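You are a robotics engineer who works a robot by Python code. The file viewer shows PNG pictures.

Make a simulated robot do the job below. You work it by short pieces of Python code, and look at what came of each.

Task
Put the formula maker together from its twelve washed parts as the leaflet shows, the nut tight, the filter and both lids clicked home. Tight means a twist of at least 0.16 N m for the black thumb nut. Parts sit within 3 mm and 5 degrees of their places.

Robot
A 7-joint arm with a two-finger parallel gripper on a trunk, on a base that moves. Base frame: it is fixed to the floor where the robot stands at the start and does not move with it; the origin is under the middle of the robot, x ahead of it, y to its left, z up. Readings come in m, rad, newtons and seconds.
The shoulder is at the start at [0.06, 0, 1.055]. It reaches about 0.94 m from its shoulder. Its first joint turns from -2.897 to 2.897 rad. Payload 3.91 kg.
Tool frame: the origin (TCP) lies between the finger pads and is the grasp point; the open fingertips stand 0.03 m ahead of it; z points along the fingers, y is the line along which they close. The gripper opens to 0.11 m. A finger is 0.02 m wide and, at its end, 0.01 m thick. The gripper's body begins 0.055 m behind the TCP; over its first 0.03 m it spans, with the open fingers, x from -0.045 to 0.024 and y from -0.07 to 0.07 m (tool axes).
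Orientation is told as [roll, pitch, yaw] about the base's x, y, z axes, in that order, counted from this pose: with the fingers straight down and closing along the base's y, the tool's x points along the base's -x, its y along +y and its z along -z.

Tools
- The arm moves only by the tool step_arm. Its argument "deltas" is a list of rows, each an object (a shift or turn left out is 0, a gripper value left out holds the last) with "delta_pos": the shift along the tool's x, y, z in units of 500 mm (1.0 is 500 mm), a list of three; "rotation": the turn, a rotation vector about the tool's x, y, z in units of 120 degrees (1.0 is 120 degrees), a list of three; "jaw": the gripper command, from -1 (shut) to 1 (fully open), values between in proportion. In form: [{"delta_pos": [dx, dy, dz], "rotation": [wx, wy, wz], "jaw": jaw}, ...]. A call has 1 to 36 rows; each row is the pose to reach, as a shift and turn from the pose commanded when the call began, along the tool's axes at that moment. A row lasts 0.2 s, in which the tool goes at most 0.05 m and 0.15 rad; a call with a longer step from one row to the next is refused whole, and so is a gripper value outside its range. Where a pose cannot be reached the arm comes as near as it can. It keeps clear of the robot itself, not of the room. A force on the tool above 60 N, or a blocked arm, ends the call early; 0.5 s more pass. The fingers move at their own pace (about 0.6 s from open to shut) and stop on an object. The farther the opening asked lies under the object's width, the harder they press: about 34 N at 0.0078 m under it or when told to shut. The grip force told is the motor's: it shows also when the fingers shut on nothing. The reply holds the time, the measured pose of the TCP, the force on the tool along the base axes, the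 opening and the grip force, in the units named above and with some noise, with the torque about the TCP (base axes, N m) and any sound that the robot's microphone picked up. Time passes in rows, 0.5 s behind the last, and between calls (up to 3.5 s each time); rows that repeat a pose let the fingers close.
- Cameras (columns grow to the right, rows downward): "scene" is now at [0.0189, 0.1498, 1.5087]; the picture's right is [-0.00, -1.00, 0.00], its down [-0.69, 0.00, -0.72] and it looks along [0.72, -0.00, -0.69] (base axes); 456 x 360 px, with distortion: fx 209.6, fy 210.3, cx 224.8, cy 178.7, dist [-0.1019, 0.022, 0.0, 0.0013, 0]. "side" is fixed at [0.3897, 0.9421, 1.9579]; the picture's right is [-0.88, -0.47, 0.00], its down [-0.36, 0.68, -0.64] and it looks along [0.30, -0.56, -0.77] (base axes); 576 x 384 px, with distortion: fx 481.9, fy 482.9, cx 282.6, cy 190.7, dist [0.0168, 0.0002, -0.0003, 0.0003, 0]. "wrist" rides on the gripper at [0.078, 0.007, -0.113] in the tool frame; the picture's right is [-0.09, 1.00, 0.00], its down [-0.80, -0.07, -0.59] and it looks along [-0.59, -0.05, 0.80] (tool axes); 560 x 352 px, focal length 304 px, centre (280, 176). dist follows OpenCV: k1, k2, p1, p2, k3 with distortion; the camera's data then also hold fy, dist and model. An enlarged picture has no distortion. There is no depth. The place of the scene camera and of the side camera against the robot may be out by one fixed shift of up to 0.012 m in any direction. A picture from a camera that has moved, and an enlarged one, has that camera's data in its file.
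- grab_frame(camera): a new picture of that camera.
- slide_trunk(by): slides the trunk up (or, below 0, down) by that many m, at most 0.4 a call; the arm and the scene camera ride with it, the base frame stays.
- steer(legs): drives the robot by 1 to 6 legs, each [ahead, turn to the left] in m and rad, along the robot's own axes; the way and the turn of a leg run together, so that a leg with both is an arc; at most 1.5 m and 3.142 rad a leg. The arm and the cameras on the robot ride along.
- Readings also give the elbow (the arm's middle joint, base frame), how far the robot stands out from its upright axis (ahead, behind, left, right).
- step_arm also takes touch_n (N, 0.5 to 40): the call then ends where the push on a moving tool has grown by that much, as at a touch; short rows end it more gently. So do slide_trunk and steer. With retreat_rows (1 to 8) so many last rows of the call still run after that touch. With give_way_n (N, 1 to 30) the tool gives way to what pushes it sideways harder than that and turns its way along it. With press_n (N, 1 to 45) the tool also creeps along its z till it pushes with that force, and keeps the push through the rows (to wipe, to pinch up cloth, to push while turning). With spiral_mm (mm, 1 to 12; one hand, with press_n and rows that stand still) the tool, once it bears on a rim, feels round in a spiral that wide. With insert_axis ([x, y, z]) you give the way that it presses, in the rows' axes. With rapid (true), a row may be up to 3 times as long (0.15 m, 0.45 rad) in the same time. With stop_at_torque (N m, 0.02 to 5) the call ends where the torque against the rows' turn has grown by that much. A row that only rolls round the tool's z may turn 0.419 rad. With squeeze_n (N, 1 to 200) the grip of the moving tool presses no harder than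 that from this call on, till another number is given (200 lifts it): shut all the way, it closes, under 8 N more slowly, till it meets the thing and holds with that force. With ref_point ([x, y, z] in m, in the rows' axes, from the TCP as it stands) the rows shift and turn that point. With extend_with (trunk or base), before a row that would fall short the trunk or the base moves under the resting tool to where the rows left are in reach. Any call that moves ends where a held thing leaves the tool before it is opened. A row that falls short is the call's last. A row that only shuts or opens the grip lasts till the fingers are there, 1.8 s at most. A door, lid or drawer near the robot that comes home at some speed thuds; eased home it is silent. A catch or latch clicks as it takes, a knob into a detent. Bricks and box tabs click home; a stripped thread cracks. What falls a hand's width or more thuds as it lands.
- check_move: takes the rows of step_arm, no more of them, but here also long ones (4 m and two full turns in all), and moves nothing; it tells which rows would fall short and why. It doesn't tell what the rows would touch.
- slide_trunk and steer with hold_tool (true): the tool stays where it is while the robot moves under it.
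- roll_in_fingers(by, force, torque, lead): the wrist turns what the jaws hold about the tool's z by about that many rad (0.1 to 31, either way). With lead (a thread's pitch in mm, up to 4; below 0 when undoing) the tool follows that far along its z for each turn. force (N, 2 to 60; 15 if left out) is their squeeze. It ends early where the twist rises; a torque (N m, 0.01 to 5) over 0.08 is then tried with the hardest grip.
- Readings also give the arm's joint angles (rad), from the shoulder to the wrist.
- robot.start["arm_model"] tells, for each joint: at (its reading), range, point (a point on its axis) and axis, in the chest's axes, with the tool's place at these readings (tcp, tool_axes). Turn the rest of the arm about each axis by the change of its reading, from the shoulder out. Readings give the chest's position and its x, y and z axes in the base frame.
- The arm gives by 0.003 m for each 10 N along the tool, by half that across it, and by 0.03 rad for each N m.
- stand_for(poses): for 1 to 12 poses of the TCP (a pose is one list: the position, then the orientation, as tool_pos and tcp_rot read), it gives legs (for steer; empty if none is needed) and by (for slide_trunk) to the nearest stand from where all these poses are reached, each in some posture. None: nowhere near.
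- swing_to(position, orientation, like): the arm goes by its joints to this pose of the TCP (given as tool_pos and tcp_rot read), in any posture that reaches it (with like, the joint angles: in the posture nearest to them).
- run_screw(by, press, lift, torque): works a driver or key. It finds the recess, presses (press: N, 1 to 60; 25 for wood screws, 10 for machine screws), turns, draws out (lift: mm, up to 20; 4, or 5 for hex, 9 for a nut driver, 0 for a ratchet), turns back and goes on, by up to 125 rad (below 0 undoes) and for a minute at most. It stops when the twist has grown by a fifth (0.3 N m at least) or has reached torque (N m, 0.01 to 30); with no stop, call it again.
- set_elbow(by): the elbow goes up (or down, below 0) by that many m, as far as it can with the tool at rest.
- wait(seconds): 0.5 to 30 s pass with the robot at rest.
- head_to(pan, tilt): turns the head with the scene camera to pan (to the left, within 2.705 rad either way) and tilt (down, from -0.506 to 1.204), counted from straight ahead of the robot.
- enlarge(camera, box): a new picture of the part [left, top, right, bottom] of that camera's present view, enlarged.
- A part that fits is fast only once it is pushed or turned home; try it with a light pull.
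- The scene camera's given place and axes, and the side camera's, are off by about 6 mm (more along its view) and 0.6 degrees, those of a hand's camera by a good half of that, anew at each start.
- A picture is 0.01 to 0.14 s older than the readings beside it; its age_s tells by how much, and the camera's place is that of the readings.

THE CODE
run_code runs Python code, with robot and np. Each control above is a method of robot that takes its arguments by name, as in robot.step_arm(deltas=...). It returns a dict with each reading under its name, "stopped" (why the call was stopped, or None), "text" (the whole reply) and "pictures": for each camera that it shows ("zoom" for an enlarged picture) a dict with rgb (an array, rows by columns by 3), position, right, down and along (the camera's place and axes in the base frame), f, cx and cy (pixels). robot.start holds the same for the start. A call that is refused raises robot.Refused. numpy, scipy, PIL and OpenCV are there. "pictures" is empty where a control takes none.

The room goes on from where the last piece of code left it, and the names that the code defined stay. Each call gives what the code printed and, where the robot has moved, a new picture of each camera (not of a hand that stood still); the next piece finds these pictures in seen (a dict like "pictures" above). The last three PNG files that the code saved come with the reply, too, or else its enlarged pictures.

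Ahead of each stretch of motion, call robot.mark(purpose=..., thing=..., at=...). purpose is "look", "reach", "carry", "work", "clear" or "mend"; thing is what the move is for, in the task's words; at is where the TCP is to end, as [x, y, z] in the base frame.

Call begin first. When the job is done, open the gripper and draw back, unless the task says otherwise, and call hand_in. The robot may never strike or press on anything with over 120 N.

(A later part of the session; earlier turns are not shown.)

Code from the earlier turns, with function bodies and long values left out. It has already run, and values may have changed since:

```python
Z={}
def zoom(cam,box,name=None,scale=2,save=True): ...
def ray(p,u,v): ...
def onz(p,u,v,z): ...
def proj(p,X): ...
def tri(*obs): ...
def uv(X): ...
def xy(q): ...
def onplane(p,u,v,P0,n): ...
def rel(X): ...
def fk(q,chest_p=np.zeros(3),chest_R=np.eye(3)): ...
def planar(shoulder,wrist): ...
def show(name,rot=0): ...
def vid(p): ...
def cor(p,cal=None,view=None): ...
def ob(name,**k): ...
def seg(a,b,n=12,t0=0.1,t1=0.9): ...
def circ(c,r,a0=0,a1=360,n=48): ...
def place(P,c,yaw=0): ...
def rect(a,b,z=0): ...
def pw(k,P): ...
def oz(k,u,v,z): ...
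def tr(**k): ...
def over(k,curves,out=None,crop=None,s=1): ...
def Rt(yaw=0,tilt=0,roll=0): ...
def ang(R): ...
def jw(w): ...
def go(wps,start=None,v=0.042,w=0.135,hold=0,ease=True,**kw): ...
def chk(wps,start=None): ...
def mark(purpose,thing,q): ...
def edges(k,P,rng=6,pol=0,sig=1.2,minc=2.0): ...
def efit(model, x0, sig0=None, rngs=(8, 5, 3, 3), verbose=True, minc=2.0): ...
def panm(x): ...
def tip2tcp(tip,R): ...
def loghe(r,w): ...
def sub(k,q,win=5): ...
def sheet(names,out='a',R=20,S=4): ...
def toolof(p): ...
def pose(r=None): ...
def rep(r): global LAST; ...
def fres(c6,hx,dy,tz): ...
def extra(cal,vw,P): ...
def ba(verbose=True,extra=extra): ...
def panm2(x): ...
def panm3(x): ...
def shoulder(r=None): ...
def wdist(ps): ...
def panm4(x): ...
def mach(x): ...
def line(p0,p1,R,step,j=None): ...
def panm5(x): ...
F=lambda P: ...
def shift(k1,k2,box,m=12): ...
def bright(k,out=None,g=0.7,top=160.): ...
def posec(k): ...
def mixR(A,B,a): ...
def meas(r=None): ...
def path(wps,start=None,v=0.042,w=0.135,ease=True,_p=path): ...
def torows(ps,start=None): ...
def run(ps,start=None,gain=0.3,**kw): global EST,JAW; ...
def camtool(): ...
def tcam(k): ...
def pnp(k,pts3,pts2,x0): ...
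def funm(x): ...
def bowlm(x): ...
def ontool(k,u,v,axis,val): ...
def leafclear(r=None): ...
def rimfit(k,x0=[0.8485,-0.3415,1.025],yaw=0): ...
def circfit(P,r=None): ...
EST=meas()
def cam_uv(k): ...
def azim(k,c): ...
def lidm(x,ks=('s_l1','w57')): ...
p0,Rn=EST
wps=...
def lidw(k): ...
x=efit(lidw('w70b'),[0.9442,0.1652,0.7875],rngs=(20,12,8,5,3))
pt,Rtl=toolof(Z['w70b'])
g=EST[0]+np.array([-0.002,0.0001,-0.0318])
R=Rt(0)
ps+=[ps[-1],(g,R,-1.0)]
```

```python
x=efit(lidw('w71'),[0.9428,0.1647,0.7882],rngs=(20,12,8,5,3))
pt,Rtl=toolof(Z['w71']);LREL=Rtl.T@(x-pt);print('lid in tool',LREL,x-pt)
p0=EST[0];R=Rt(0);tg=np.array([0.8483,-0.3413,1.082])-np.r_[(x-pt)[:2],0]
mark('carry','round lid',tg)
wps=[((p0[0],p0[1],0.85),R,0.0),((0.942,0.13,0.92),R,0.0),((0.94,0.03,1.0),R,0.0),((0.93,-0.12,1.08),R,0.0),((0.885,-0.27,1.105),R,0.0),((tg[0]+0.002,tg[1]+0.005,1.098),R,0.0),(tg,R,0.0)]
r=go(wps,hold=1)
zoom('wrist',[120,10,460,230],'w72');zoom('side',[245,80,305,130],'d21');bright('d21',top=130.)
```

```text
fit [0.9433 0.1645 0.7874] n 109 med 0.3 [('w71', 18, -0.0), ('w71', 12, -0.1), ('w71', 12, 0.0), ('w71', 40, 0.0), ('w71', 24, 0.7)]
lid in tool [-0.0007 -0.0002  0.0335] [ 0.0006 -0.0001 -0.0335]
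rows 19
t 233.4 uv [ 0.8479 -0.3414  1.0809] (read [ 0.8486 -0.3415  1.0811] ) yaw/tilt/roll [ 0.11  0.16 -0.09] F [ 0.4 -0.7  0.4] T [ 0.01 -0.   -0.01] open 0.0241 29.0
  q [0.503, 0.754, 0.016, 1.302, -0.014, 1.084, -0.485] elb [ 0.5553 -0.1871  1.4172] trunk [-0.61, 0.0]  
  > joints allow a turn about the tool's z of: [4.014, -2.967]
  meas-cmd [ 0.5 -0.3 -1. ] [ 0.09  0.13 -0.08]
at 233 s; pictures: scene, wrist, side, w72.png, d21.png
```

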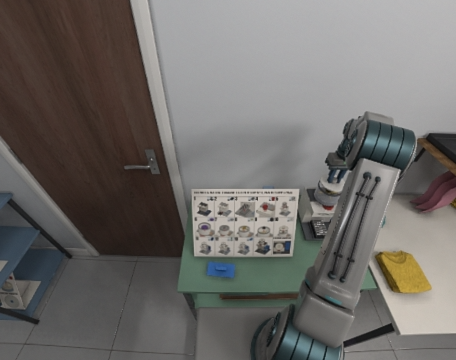

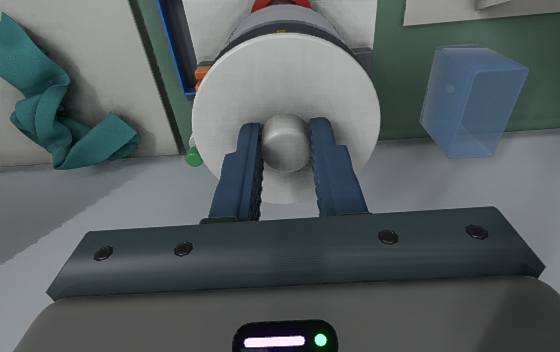

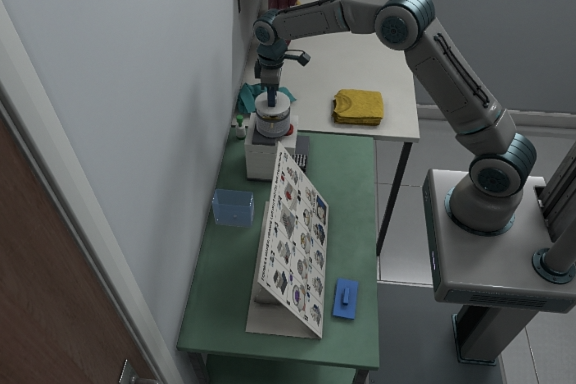

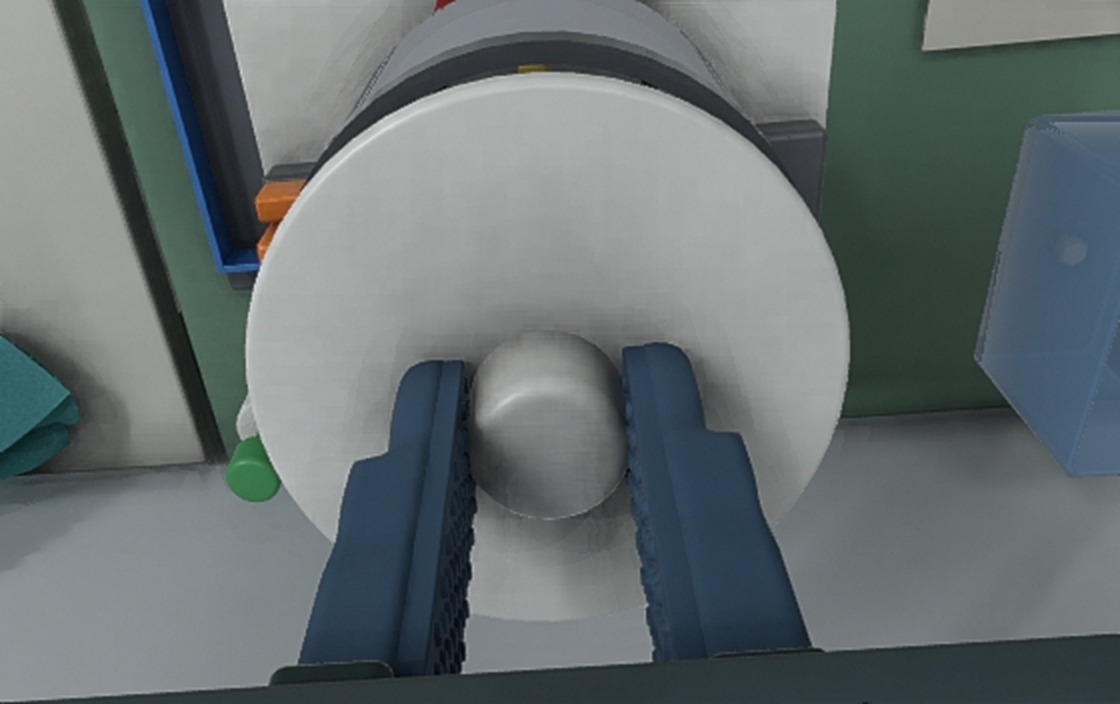

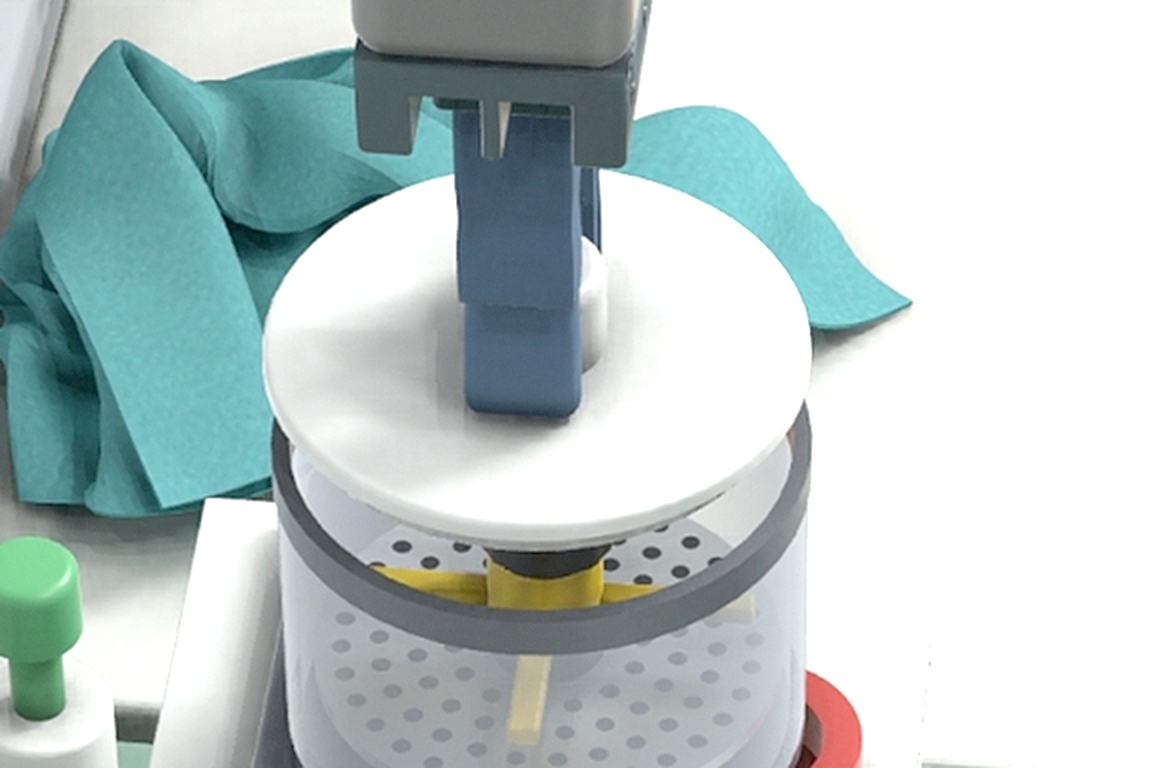

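```python
zoom('wrist',[185,0,385,126],'w72b',save=False)
zoom('wrist',[400,25,560,175],'w72t',save=True)
zoom('wrist',[150,0,250,180],'w72s',save=False)
pt,Rtl=toolof(Z['w72']);lw=pt+Rtl@LREL;print('lid wrist',lw)
def rimw(x,k='w72'):
    c=np.array([x[0],x[1],x[2]])
    return [(k,circ(c,0.0468,160,200,16)),(k,circ(c-[0,0,0.008],0.0503,130,230,40))]
x=efit(rimw,[0.8483,-0.3413,1.025],sig0=[1,1,0.0003],rngs=(10,6,4,3))
over('w72',[m[1] for m in rimw(x)]+[circ(x,0.0503),circ(lw,0.0504)],crop=(250,0,850,250),s=2)
def sm(x,k='d21'):
    a=azim(k,x[:3]);c=np.array(x[:3]);b=np.array([x[3],x[4],1.025])
    return [(k,circ(c,0.0504,a+90,a+150,20)),(k,circ(c,0.0504,a-160,a-90,20)),(k,circ(c-[0,0,0.0044],0.0504,a-85,a-45,16)),(k,circ(c-[0,0,0.0044],0.0504,a+45,a+85,16)),(k,circ(b,0.0468,a-60,a+60,40)),(k,circ(b-[0,0,0.008],0.0503,a-70,a+70,40))]
y=efit(sm,[*lw,0.8483,-0.3413],sig0=[1,1,0.0005,1,1],rngs=(10,6,4,3))
over('d21',[m[1] for m in sm(y)])
print('wrist rim-lid',x-lw,'side',y[3:]-y[:2])
```

```text
lid wrist [ 0.8487 -0.3417  1.0474]
fit [ 0.8489 -0.3412  1.025 ] n 52 med 1.15 [('w72', 13, -1.0), ('w72', 36, 0.7)]
fit [ 0.8491 -0.3423  1.0474  0.8483 -0.3407] n 154 med 0.25 [('d21', 20, 0.3), ('d21', 20, 0.0), ('d21', 15, 0.2), ('d21', 15, -0.2), ('d21', 39, 0.0), ('d21', 40, -0.0)]
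wrist rim-lid [ 0.0003  0.0005 -0.0224] side [-0.0008  0.0016]
at 233 s; pictures: w72t.png, w72.png, d21.png
```

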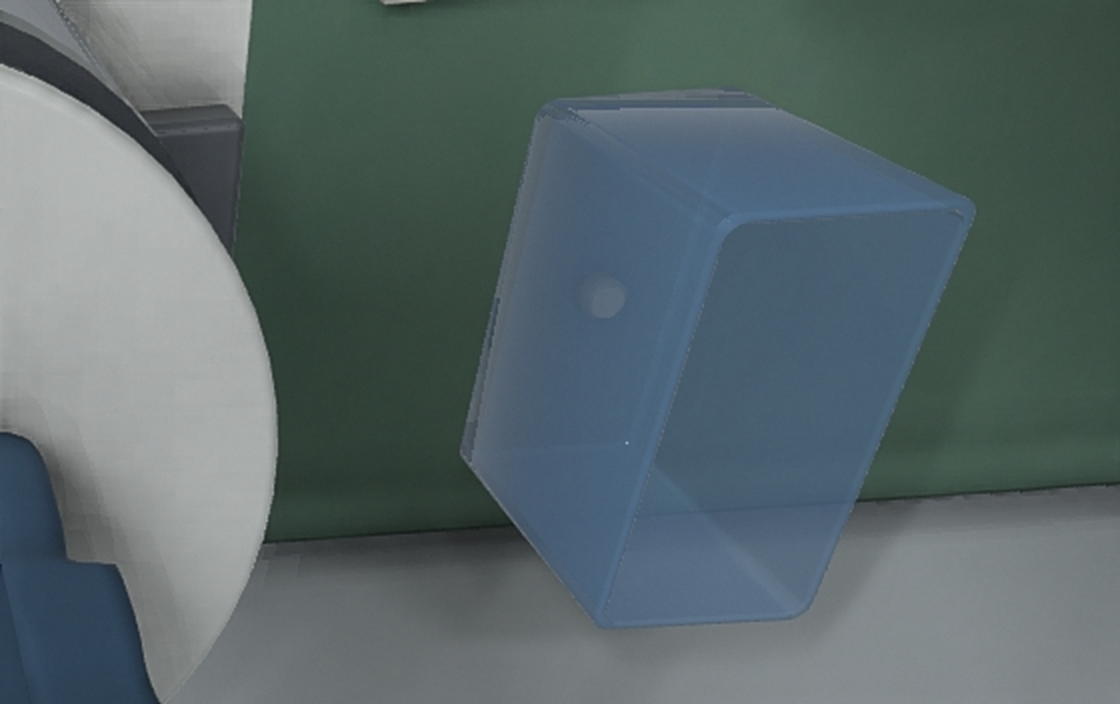

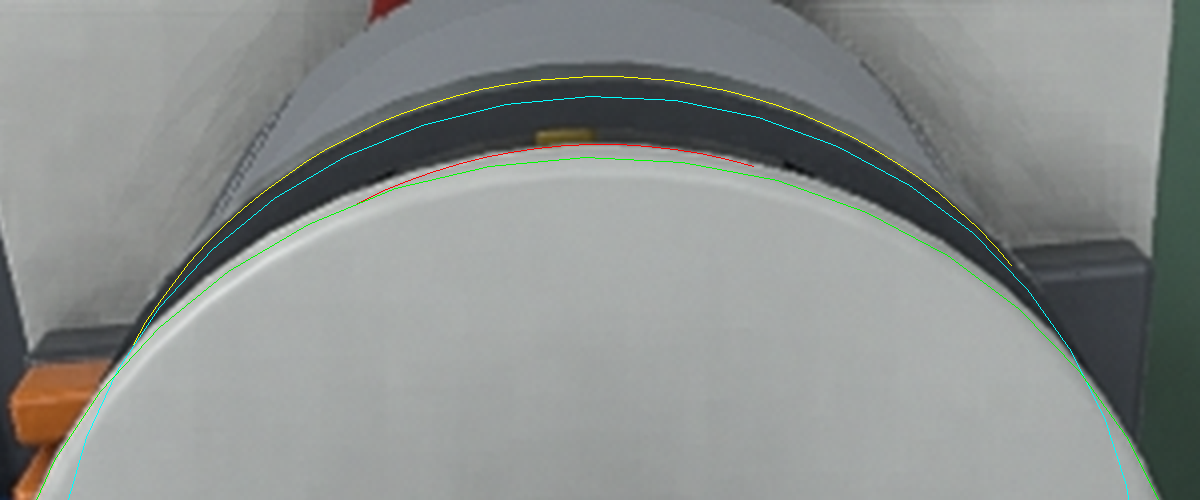

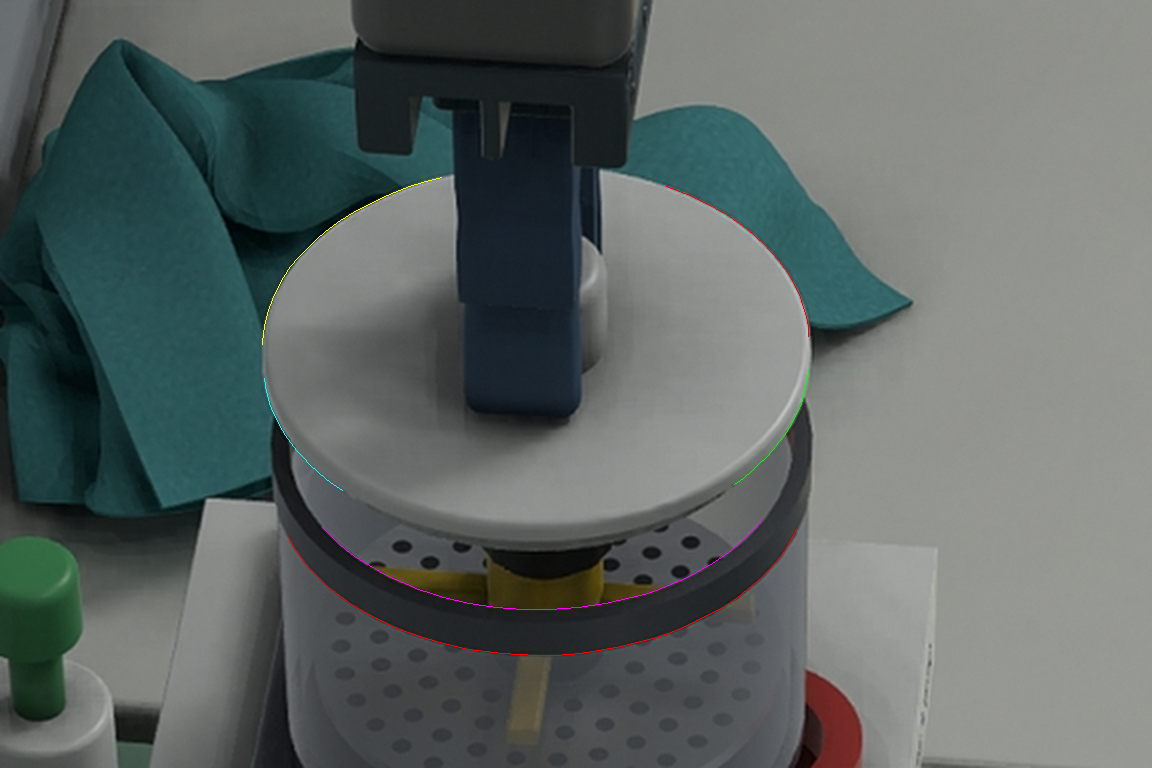

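```python
def rimw(x,k='w72'):
    c=np.array([x[0],x[1],x[2]])
    return [(k,circ(c,0.0503,140,220,30)),(k,circ(c-[0,0,0.008],0.0503,135,225,40))]
x=efit(rimw,[0.8476,-0.3413,1.025],sig0=[1,1,0.0001],rngs=(4,3,3))
over('w72',[m[1] for m in rimw(x)]+[circ(x,0.0468),circ(lw,0.0504)],crop=(250,0,850,250),s=2)
print(x-lw)
```

```text
fit [ 0.8478 -0.3413  1.025 ] n 65 med 0.24 [('w72', 30, -0.0), ('w72', 32, -0.0)]
[-0.0009  0.0004 -0.0224]
at 233 s; pictures: w72.png
```

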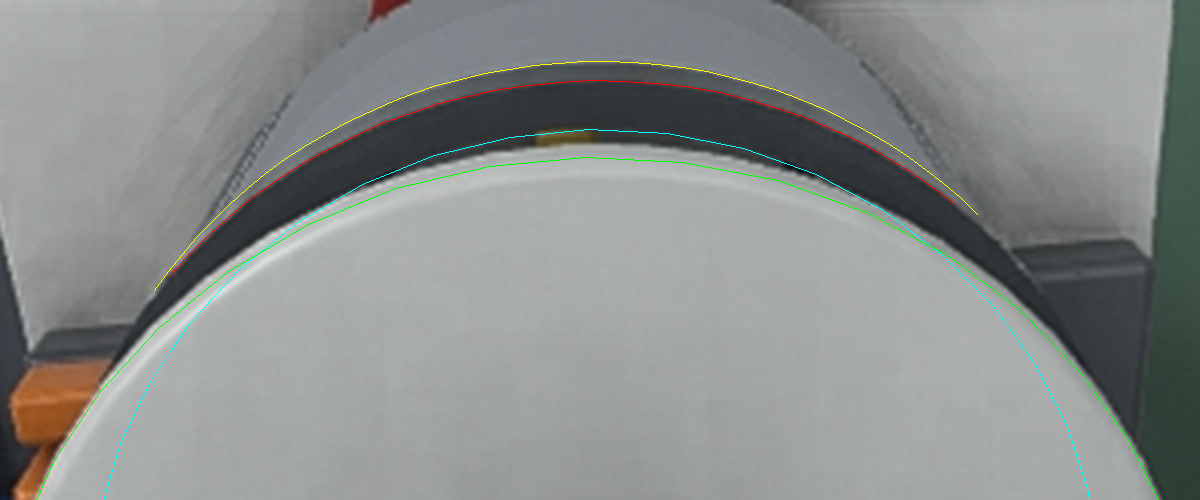

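```python
p0=EST[0];R=Rt(0);a=p0+np.array([-0.00085,0.0005,-0.005]);b=a+[0,0,-0.0145]
mark('carry','round lid',b)
ps=line(p0,a,R,0.003)+line(a,b,R,0.002)
r=run(ps,touch_n=5);print(p0-EST[0])
zoom('side',[245,80,305,130],'d22');bright('d22',top=130.)
```

```text
t 235.7 uv [ 0.8464 -0.3414  1.0635] (read [ 0.8467 -0.3411  1.0618] ) yaw/tilt/roll [-0.01  0.03 -0.28] F [-0.4 -0.7  2.3] T [0.02 0.05 0.01] open 0.0241 27.9
  q [0.503, 0.771, 0.016, 1.325, -0.014, 1.042, -0.485] elb [ 0.5617 -0.1891  1.4109] trunk [-0.61, 0.0]  
  > joints allow a turn about the tool's z of: [4.014, -2.967]
  meas-cmd [-0.5 -0.5  0.4] [ 0.    0.04 -0.25]
[ 0.001  -0.0003  0.0194]
at 236 s; pictures: scene, wrist, side, d22.png
```

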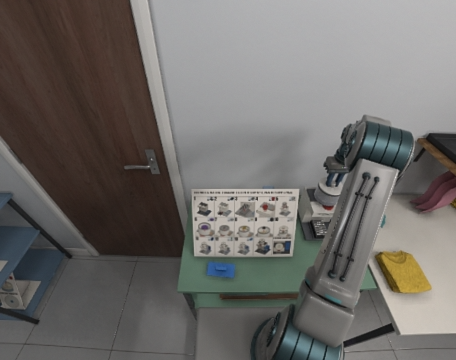

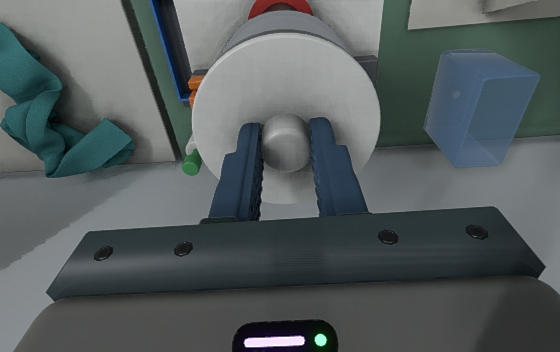

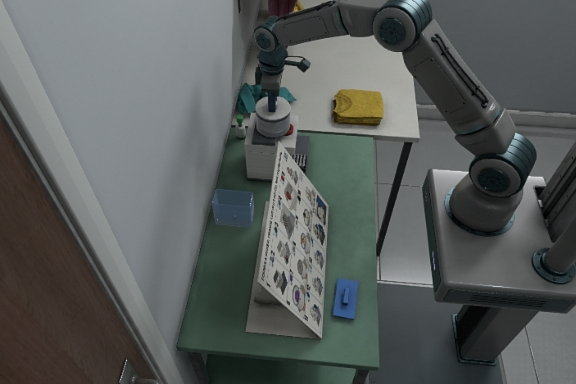

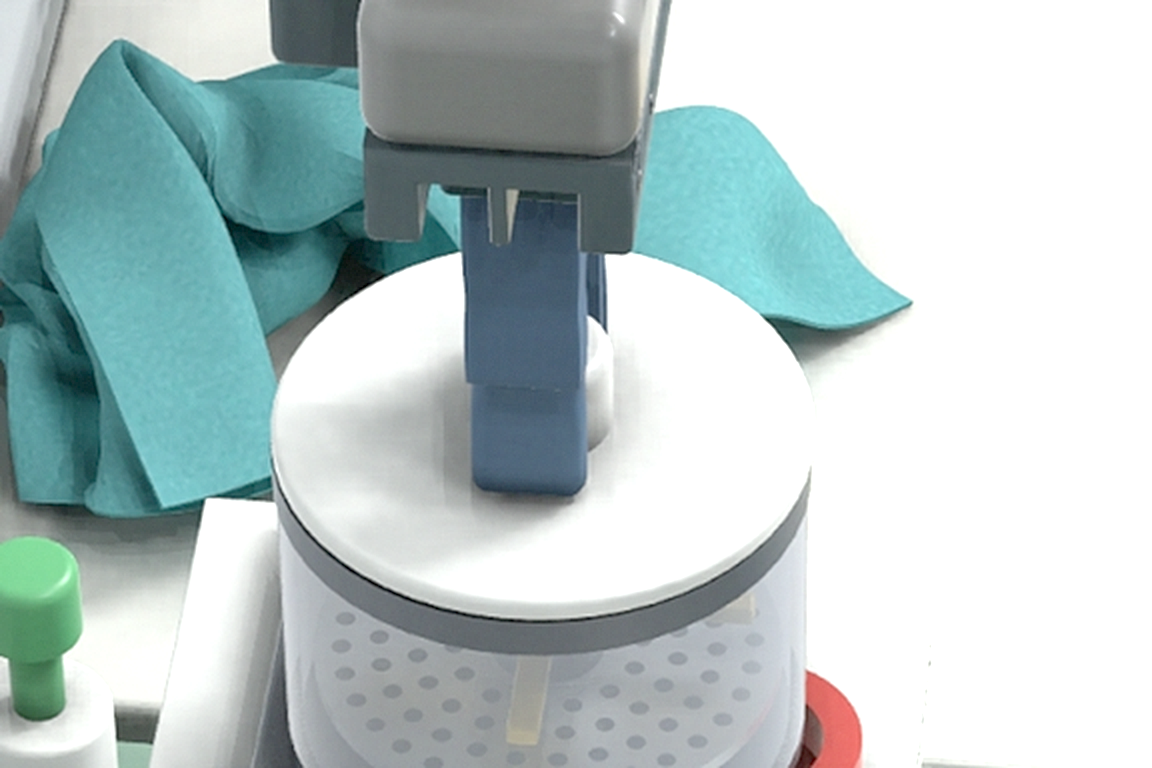

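```python
p0=EST[0];R=Rt(0);b=p0+[0,0,-0.007];PL=p0.copy()
mark('work','round lid',p0+[0,0,-0.001])
r=run(line(p0,b,R,0.001),touch_n=18);print(p0-EST[0])
zoom('side',[245,80,305,130],'d23');bright('d23',top=130.)
```

```text
t 237.5 uv [ 0.8466 -0.3406  1.0629] (read [ 0.8472 -0.3407  1.0623] ) yaw/tilt/roll [ 0.06  0.24 -0.18] F [-0.9  0.4 14. ] T [-0.02  0.03  0.03] open 0.0241 28.4
  q [0.503, 0.775, 0.016, 1.323, -0.012, 1.04, -0.485] elb [ 0.5655 -0.189   1.4119] trunk [-0.61, 0.0]  
  > joints allow a turn about the tool's z of: [4.014, -2.967]
  > heard: snap
[-0.     -0.0003 -0.0003]
at 238 s; pictures: scene, wrist, side, d23.png
```

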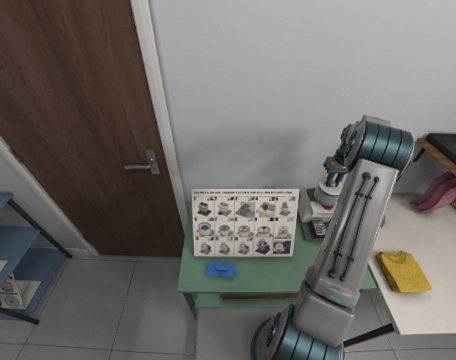

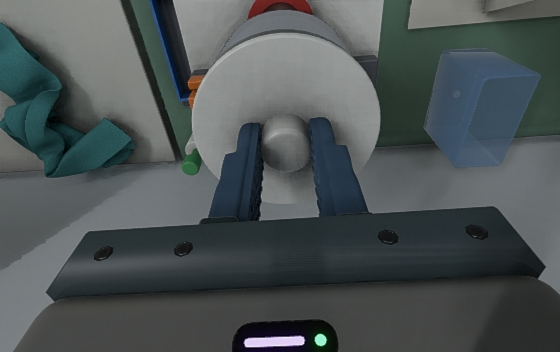

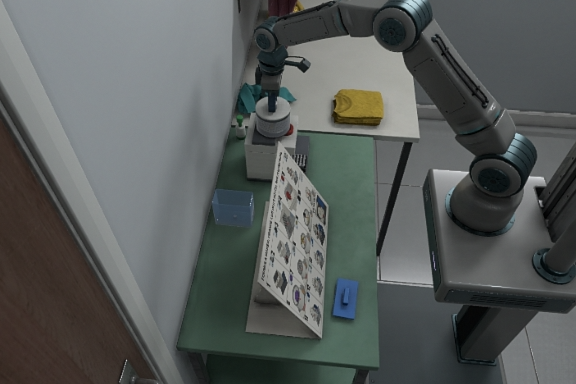

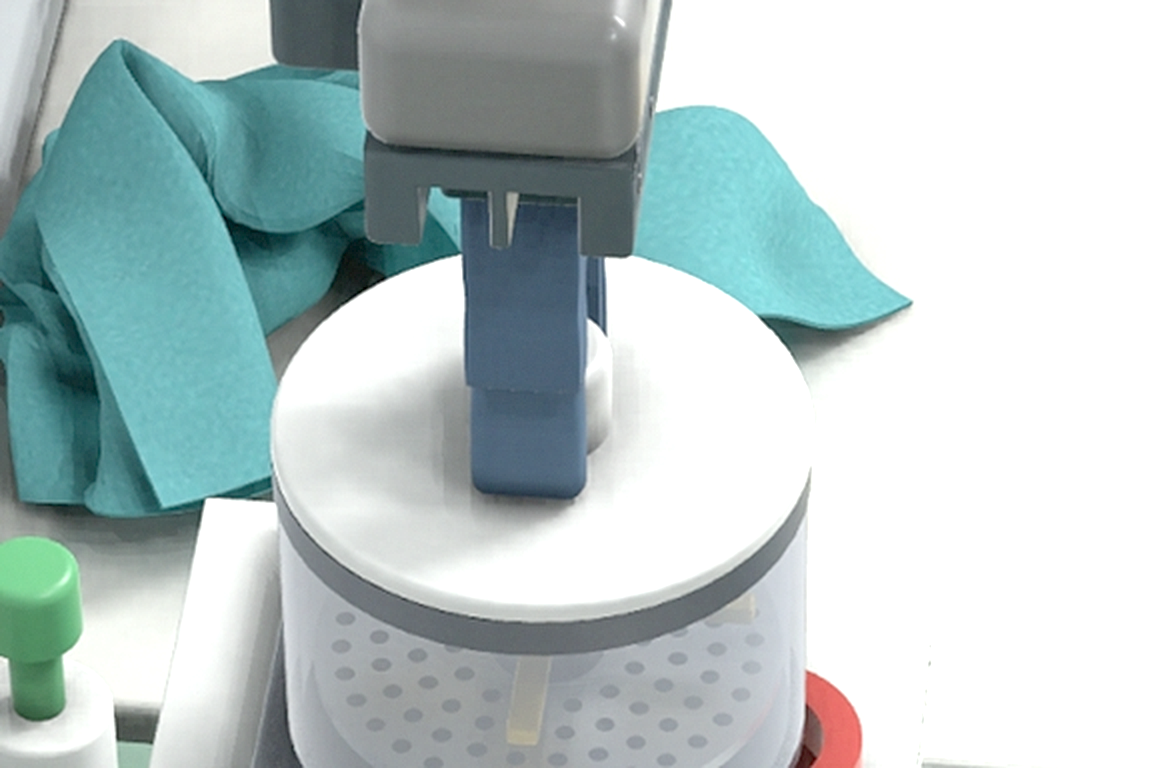

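```python
p0=EST[0];R=EST[1];b=p0+[0,0,0.0083]
mark('work','round lid',p0+[0,0,0.0005])
ps=line(p0,p0+[0,0,0.006],R,0.003)+line(p0+[0,0,0.006],b,R,0.0012);ps+=[ps[-1]]
r=run(ps);print(p0-EST[0])
zoom('side',[245,80,305,130],'d24');bright('d24',top=130.)
print(shift('d23','d24',(300,480,800,660)),shift('d23','d24',(350,80,650,260)))
```

```text
t 238.6 uv [ 0.8483 -0.3407  1.062 ] (read [ 0.8477 -0.3408  1.0625] ) yaw/tilt/roll [ 0.14 -0.06 -0.08] F [ 0.4 -0.1 -1.7] T [-0.02 -0.01  0.02] open 0.0241 28.2
  q [0.504, 0.773, 0.016, 1.321, -0.012, 1.047, -0.487] elb [ 0.5626 -0.1878  1.4102] trunk [-0.61, 0.0]  
  > joints allow a turn about the tool's z of: [4.014, -2.967]
[-0.0011  0.0001  0.0004]
[-2.3585 -1.9158  0.9965] [-3.8304 -2.392   0.9554]
at 239 s; pictures: scene, wrist, side, d24.png
```

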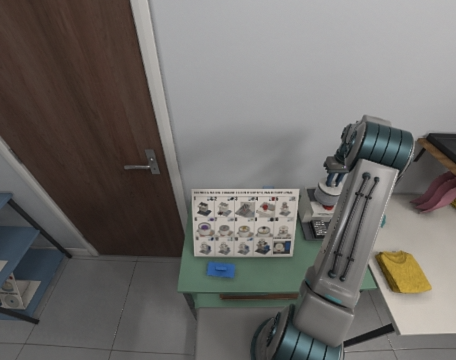

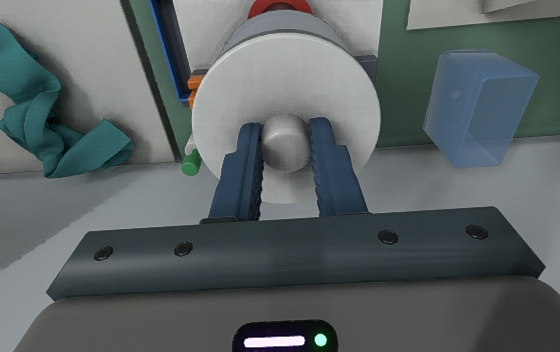

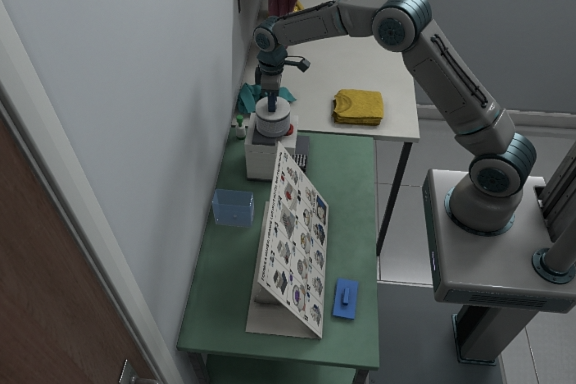

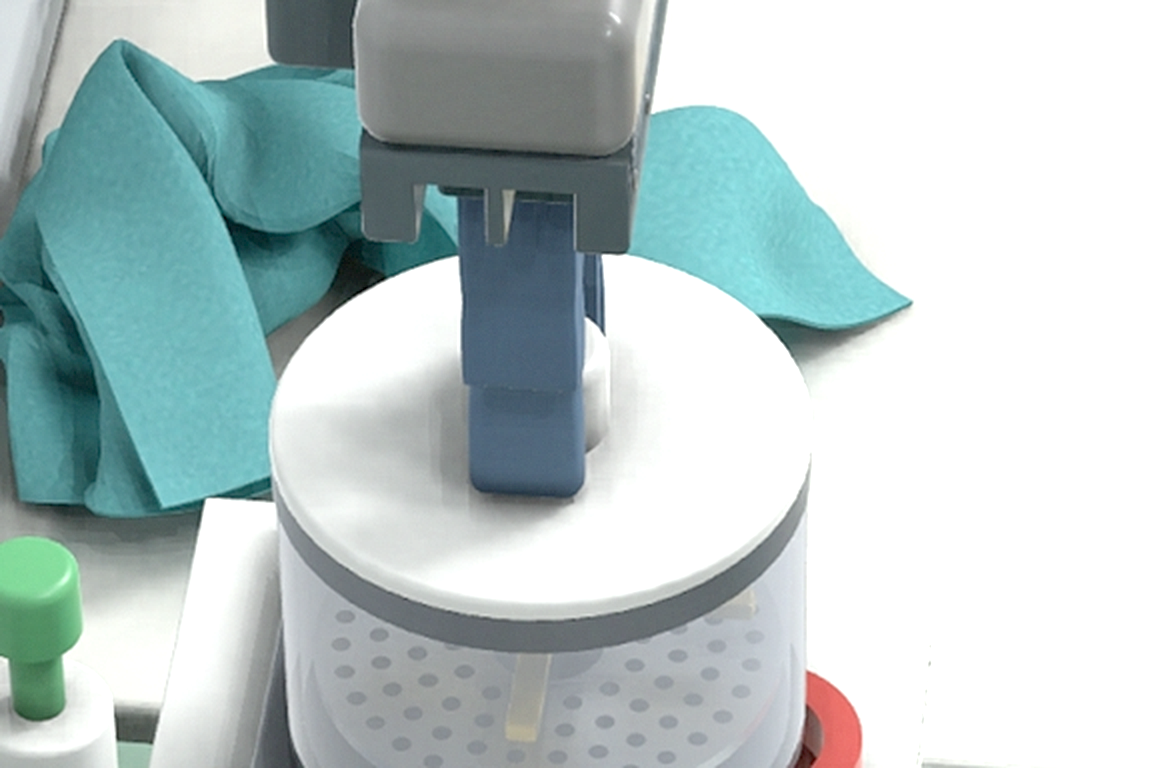

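```python
zoom('wrist',[410,40,550,175],'w73t');bright('w73t',top=150.)
zoom('side',[203,180,267,232],'d25');bright('d25',top=130.)
zoom('scene',[196,236,246,258],'c_l2')
zoom('wrist',[140,0,240,180],'w73s',save=False)
```

```text
at 239 s; pictures: w73t.png, d25.png, c_l2.png
```

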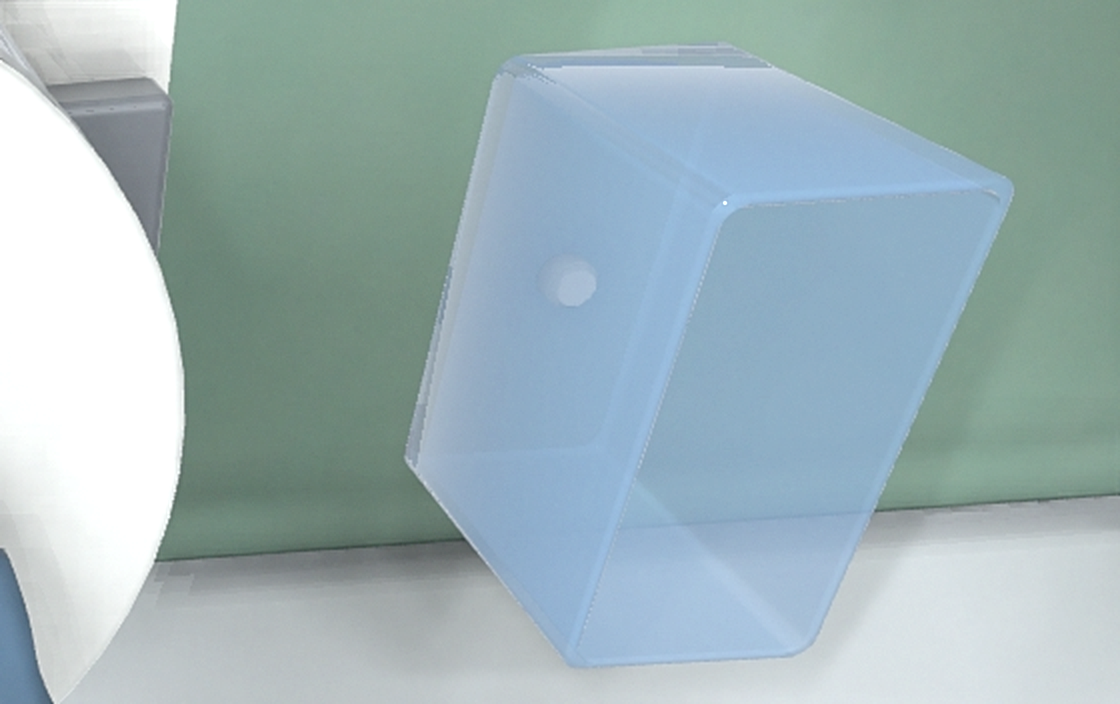

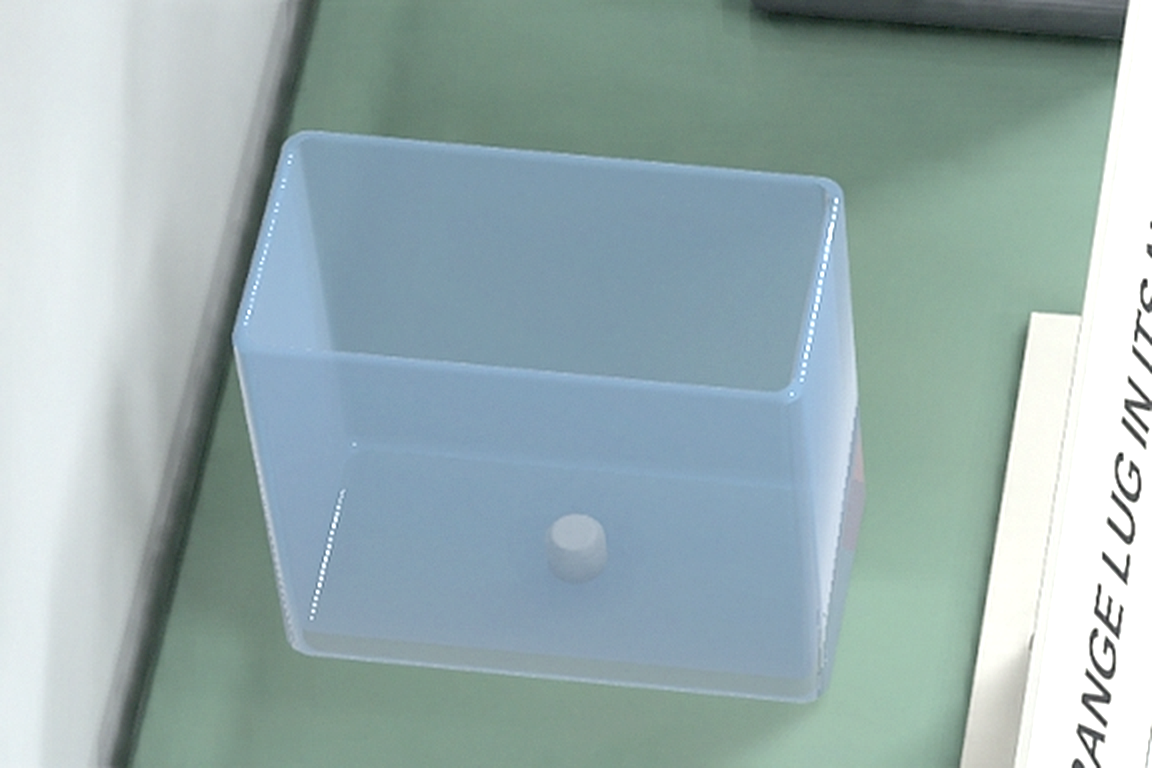

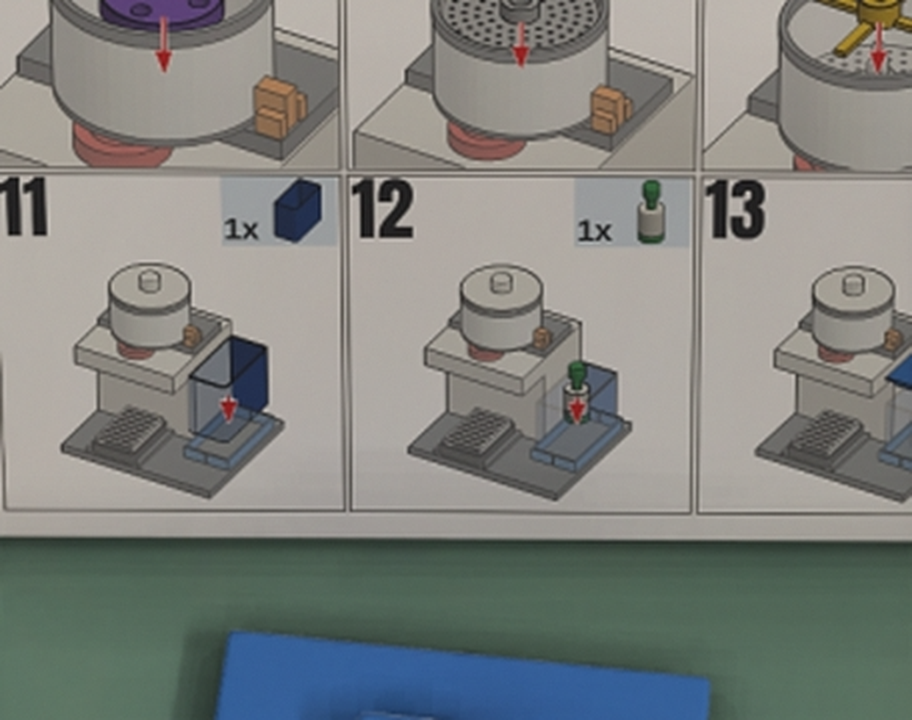

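```python
p0=EST[0];R=Rt(0)
mark('clear','round lid',(p0[0],p0[1],1.135))
ps=[(p0+[0,0,-0.001],EST[1],jw(0.036)),(p0+[0,0,-0.001],EST[1],jw(0.036))]+path([(p0+[0,0,0.025],R,0.036),(p0+[0,0,0.073],R,0.030)],start=(p0+[0,0,-0.001],EST[1]),v=0.03)
for i in range(2,len(ps)): ps[i]=(ps[i][0],ps[i][1],jw(0.036))
r=run(ps)
zoom('side',[245,80,305,130],'d26');bright('d26',top=130.)
def sim(legs,s):
    x,y,h=s
    for d,t in legs:
        if abs(t)<1e-6: x+=d*np.cos(h);y+=d*np.sin(h)
        else: x+=d/t*(np.sin(h+t)-np.sin(h));y-=d/t*(np.cos(h+t)-np.cos(h))
        h+=t;print(round(x,3),round(y,3),round(h,3))
b=r['robot x, y, heading'];s=(*uv([b[0],b[1],0])[:2],b[2]-np.radians(22.2));print(s)
legs=[[-0.25,0.6],[0,-1.2],[0.246,0.604]];sim(legs,s)
```

```text
t 240.2 uv [ 0.8474 -0.3429  1.1385] (read [ 0.8486 -0.3418  1.1387] ) yaw/tilt/roll [0.04 0.04 0.04] F [ 0.1 -0.   0.4] T [-0.01  0.03 -0.01] open 0.0363 0.1
  q [0.504, 0.702, 0.016, 1.227, -0.01, 1.213, -0.489] elb [ 0.5455 -0.1791  1.4302] trunk [-0.61, 0.0]  
  > joints allow a turn about the tool's z of: [3.84, -2.793]
  meas-cmd [-0.  -1.6  3.3] [0.04 0.06 0.04]
(np.float64(0.24896884587087867), np.float64(-0.04522293428917072), np.float64(-0.0044630939427411365))
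0.013 -0.117 0.596
0.013 -0.117 -0.604
0.245 -0.189 -0.0
at 240 s; pictures: scene, wrist, side, d26.png
```

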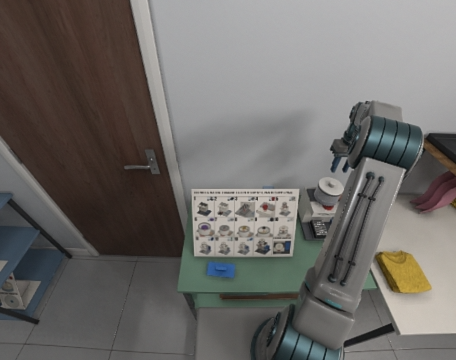

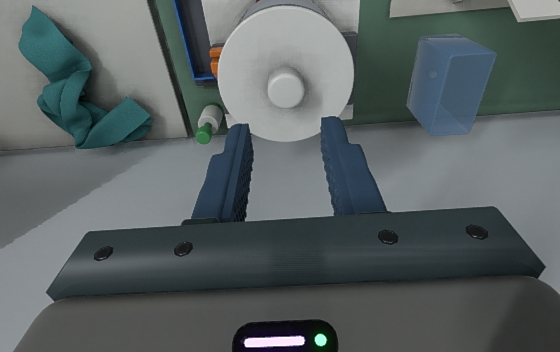

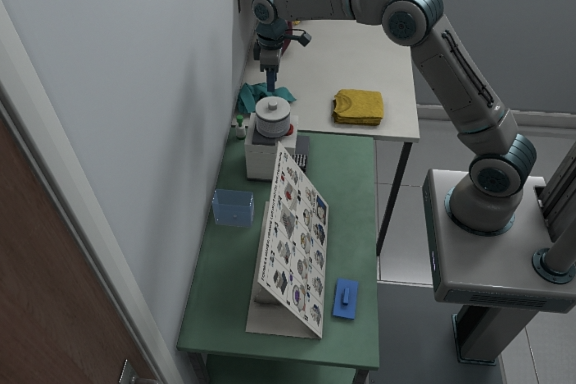

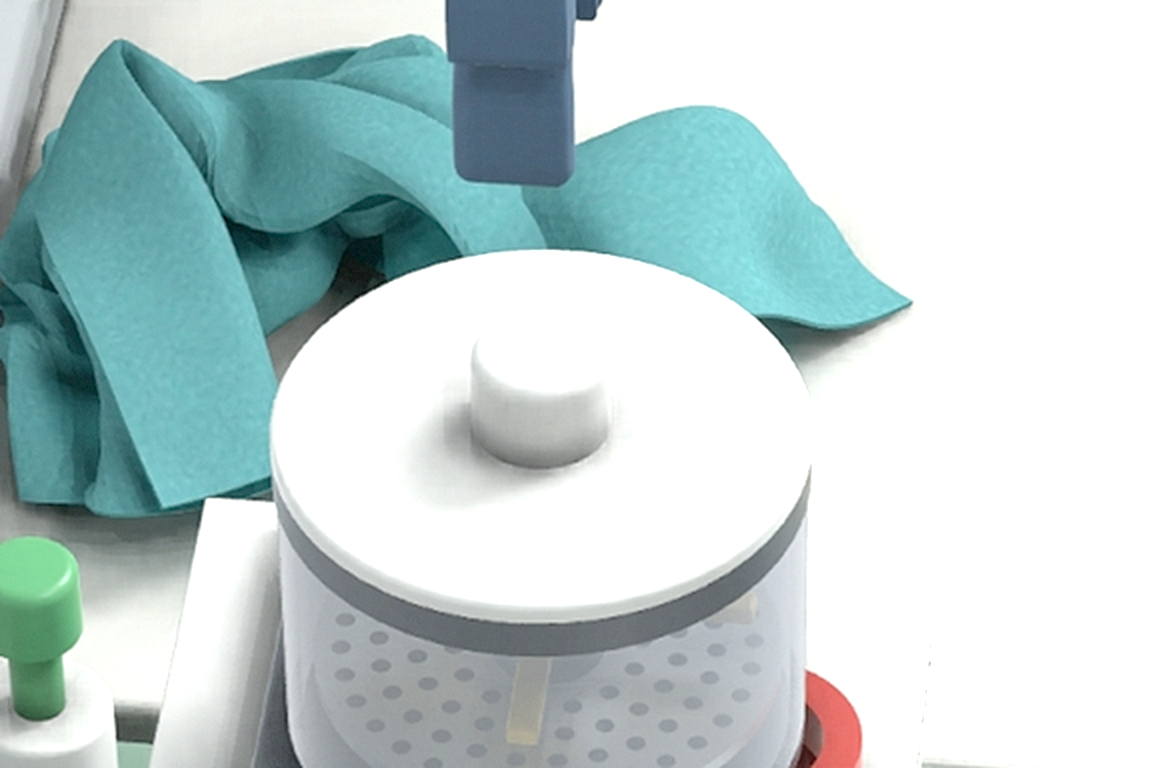

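```python
zoom('wrist',[160,90,260,153],'w74f');bright('w74f',top=170.)
zoom('wrist',[140,0,290,95],'w74s',save=False)
zoom('wrist',[380,25,540,145],'w74t',save=False)
zoom('side',[222,112,264,144],'d27');bright('d27',top=150.)
bright('w74s',top=170.)
```

```text
at 240 s; pictures: w74f.png, d27.png, w74s.png
```

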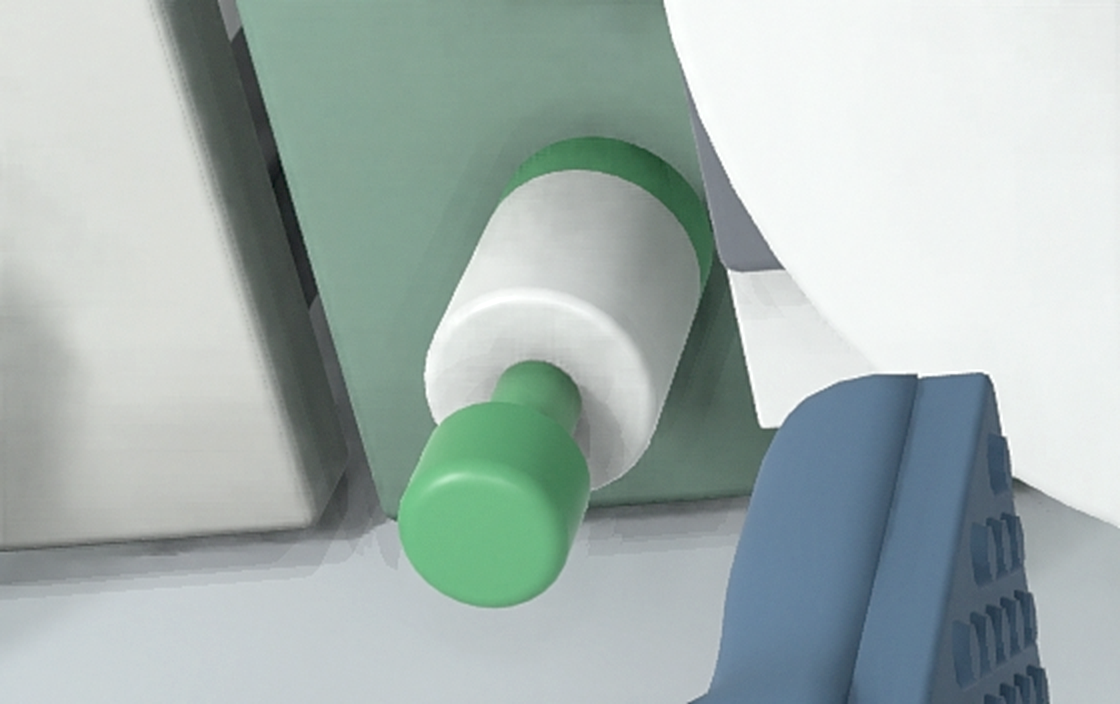

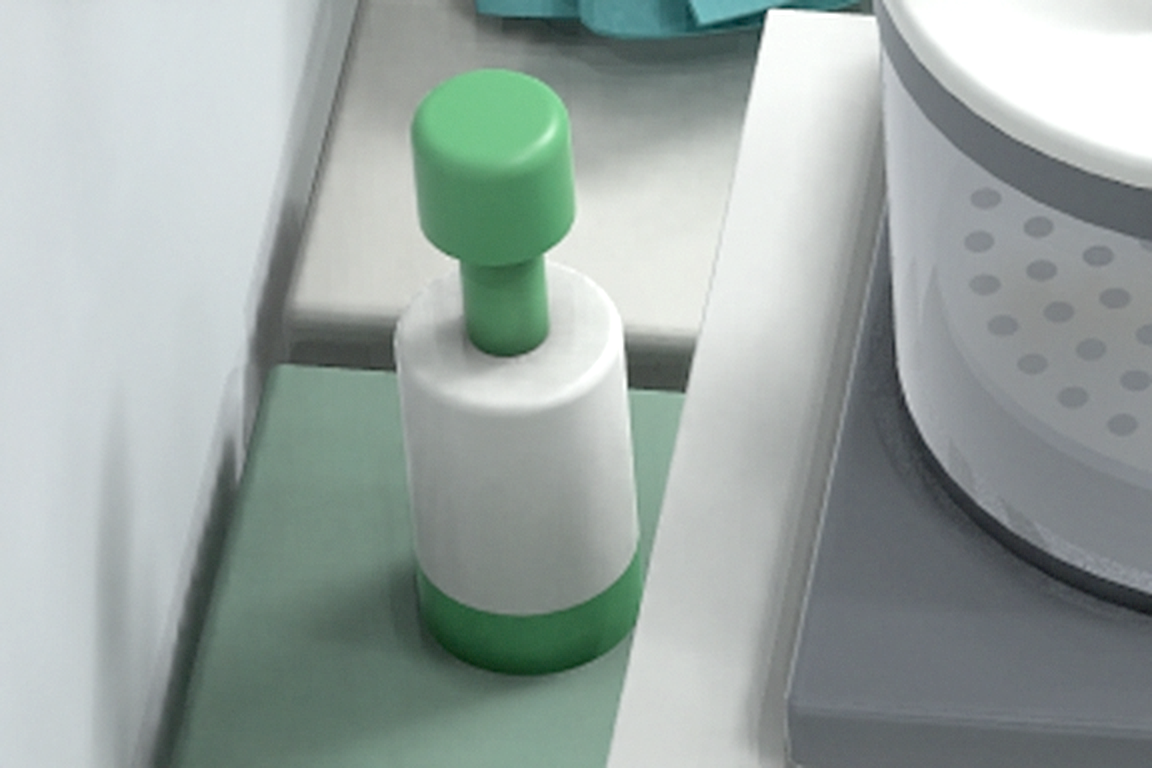

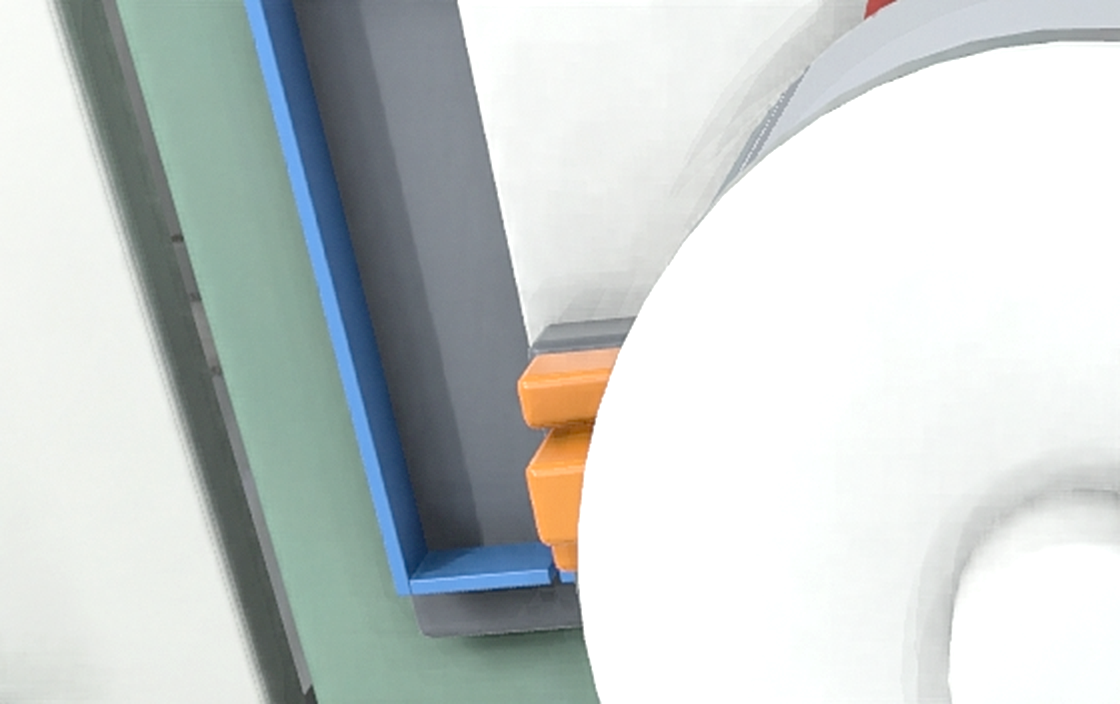

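```python
print(tr(w74f=(482,537),d27=(491,115)))
def silh(k,c,r,z0,z1,n=14):
    a=np.radians(azim(k,[c[0],c[1],0]));d=np.linalg.norm(cam_uv(k)[:2]-np.array(c[:2]));h=np.arccos(r/d)
    return [(k,np.c_[np.full(n,c[0]+r*np.cos(a+s*h)),np.full(n,c[1]+r*np.sin(a+s*h)),np.linspace(z0,z1,n)]) for s in(-1,1)]
def film(x,ks=('w74f','d27')):
    u,v,zb,rb,zt,zk0,zk1,rk=x;out=[]
    for k in ks:
        a=azim(k,[u,v,0])
        out+=[(k,circ([u,v,zb],rb,a-60,a+60,20)),(k,circ([u,v,zk0],rk,a-50,a+50,16)),(k,circ([u,v,zk1],rk-0.0005,a+120,a+240,20))]
        out+=silh(k,[u,v],rb,zb+0.012,zt-0.004)+silh(k,[u,v],rk,zk0+0.002,zk1-0.003,6)
        out+=[(k,circ([u,v,zt],rb-0.0005,a+95,a+125,6)),(k,circ([u,v,zt],rb-0.0005,a-125,a-95,6))]
    return out
x0=[0.982,-0.471,0.777,0.015,0.827,0.849,0.865,0.01]
over('d27',[m[1] for m in film(x0) if m[0]=='d27']);over('w74f',[m[1] for m in film(x0) if m[0]=='w74f'])
```

```text
(array([ 0.9751, -0.4693,  0.8679]), [0.0003, 0.0003])
at 240 s; pictures: d27.png, w74f.png
```

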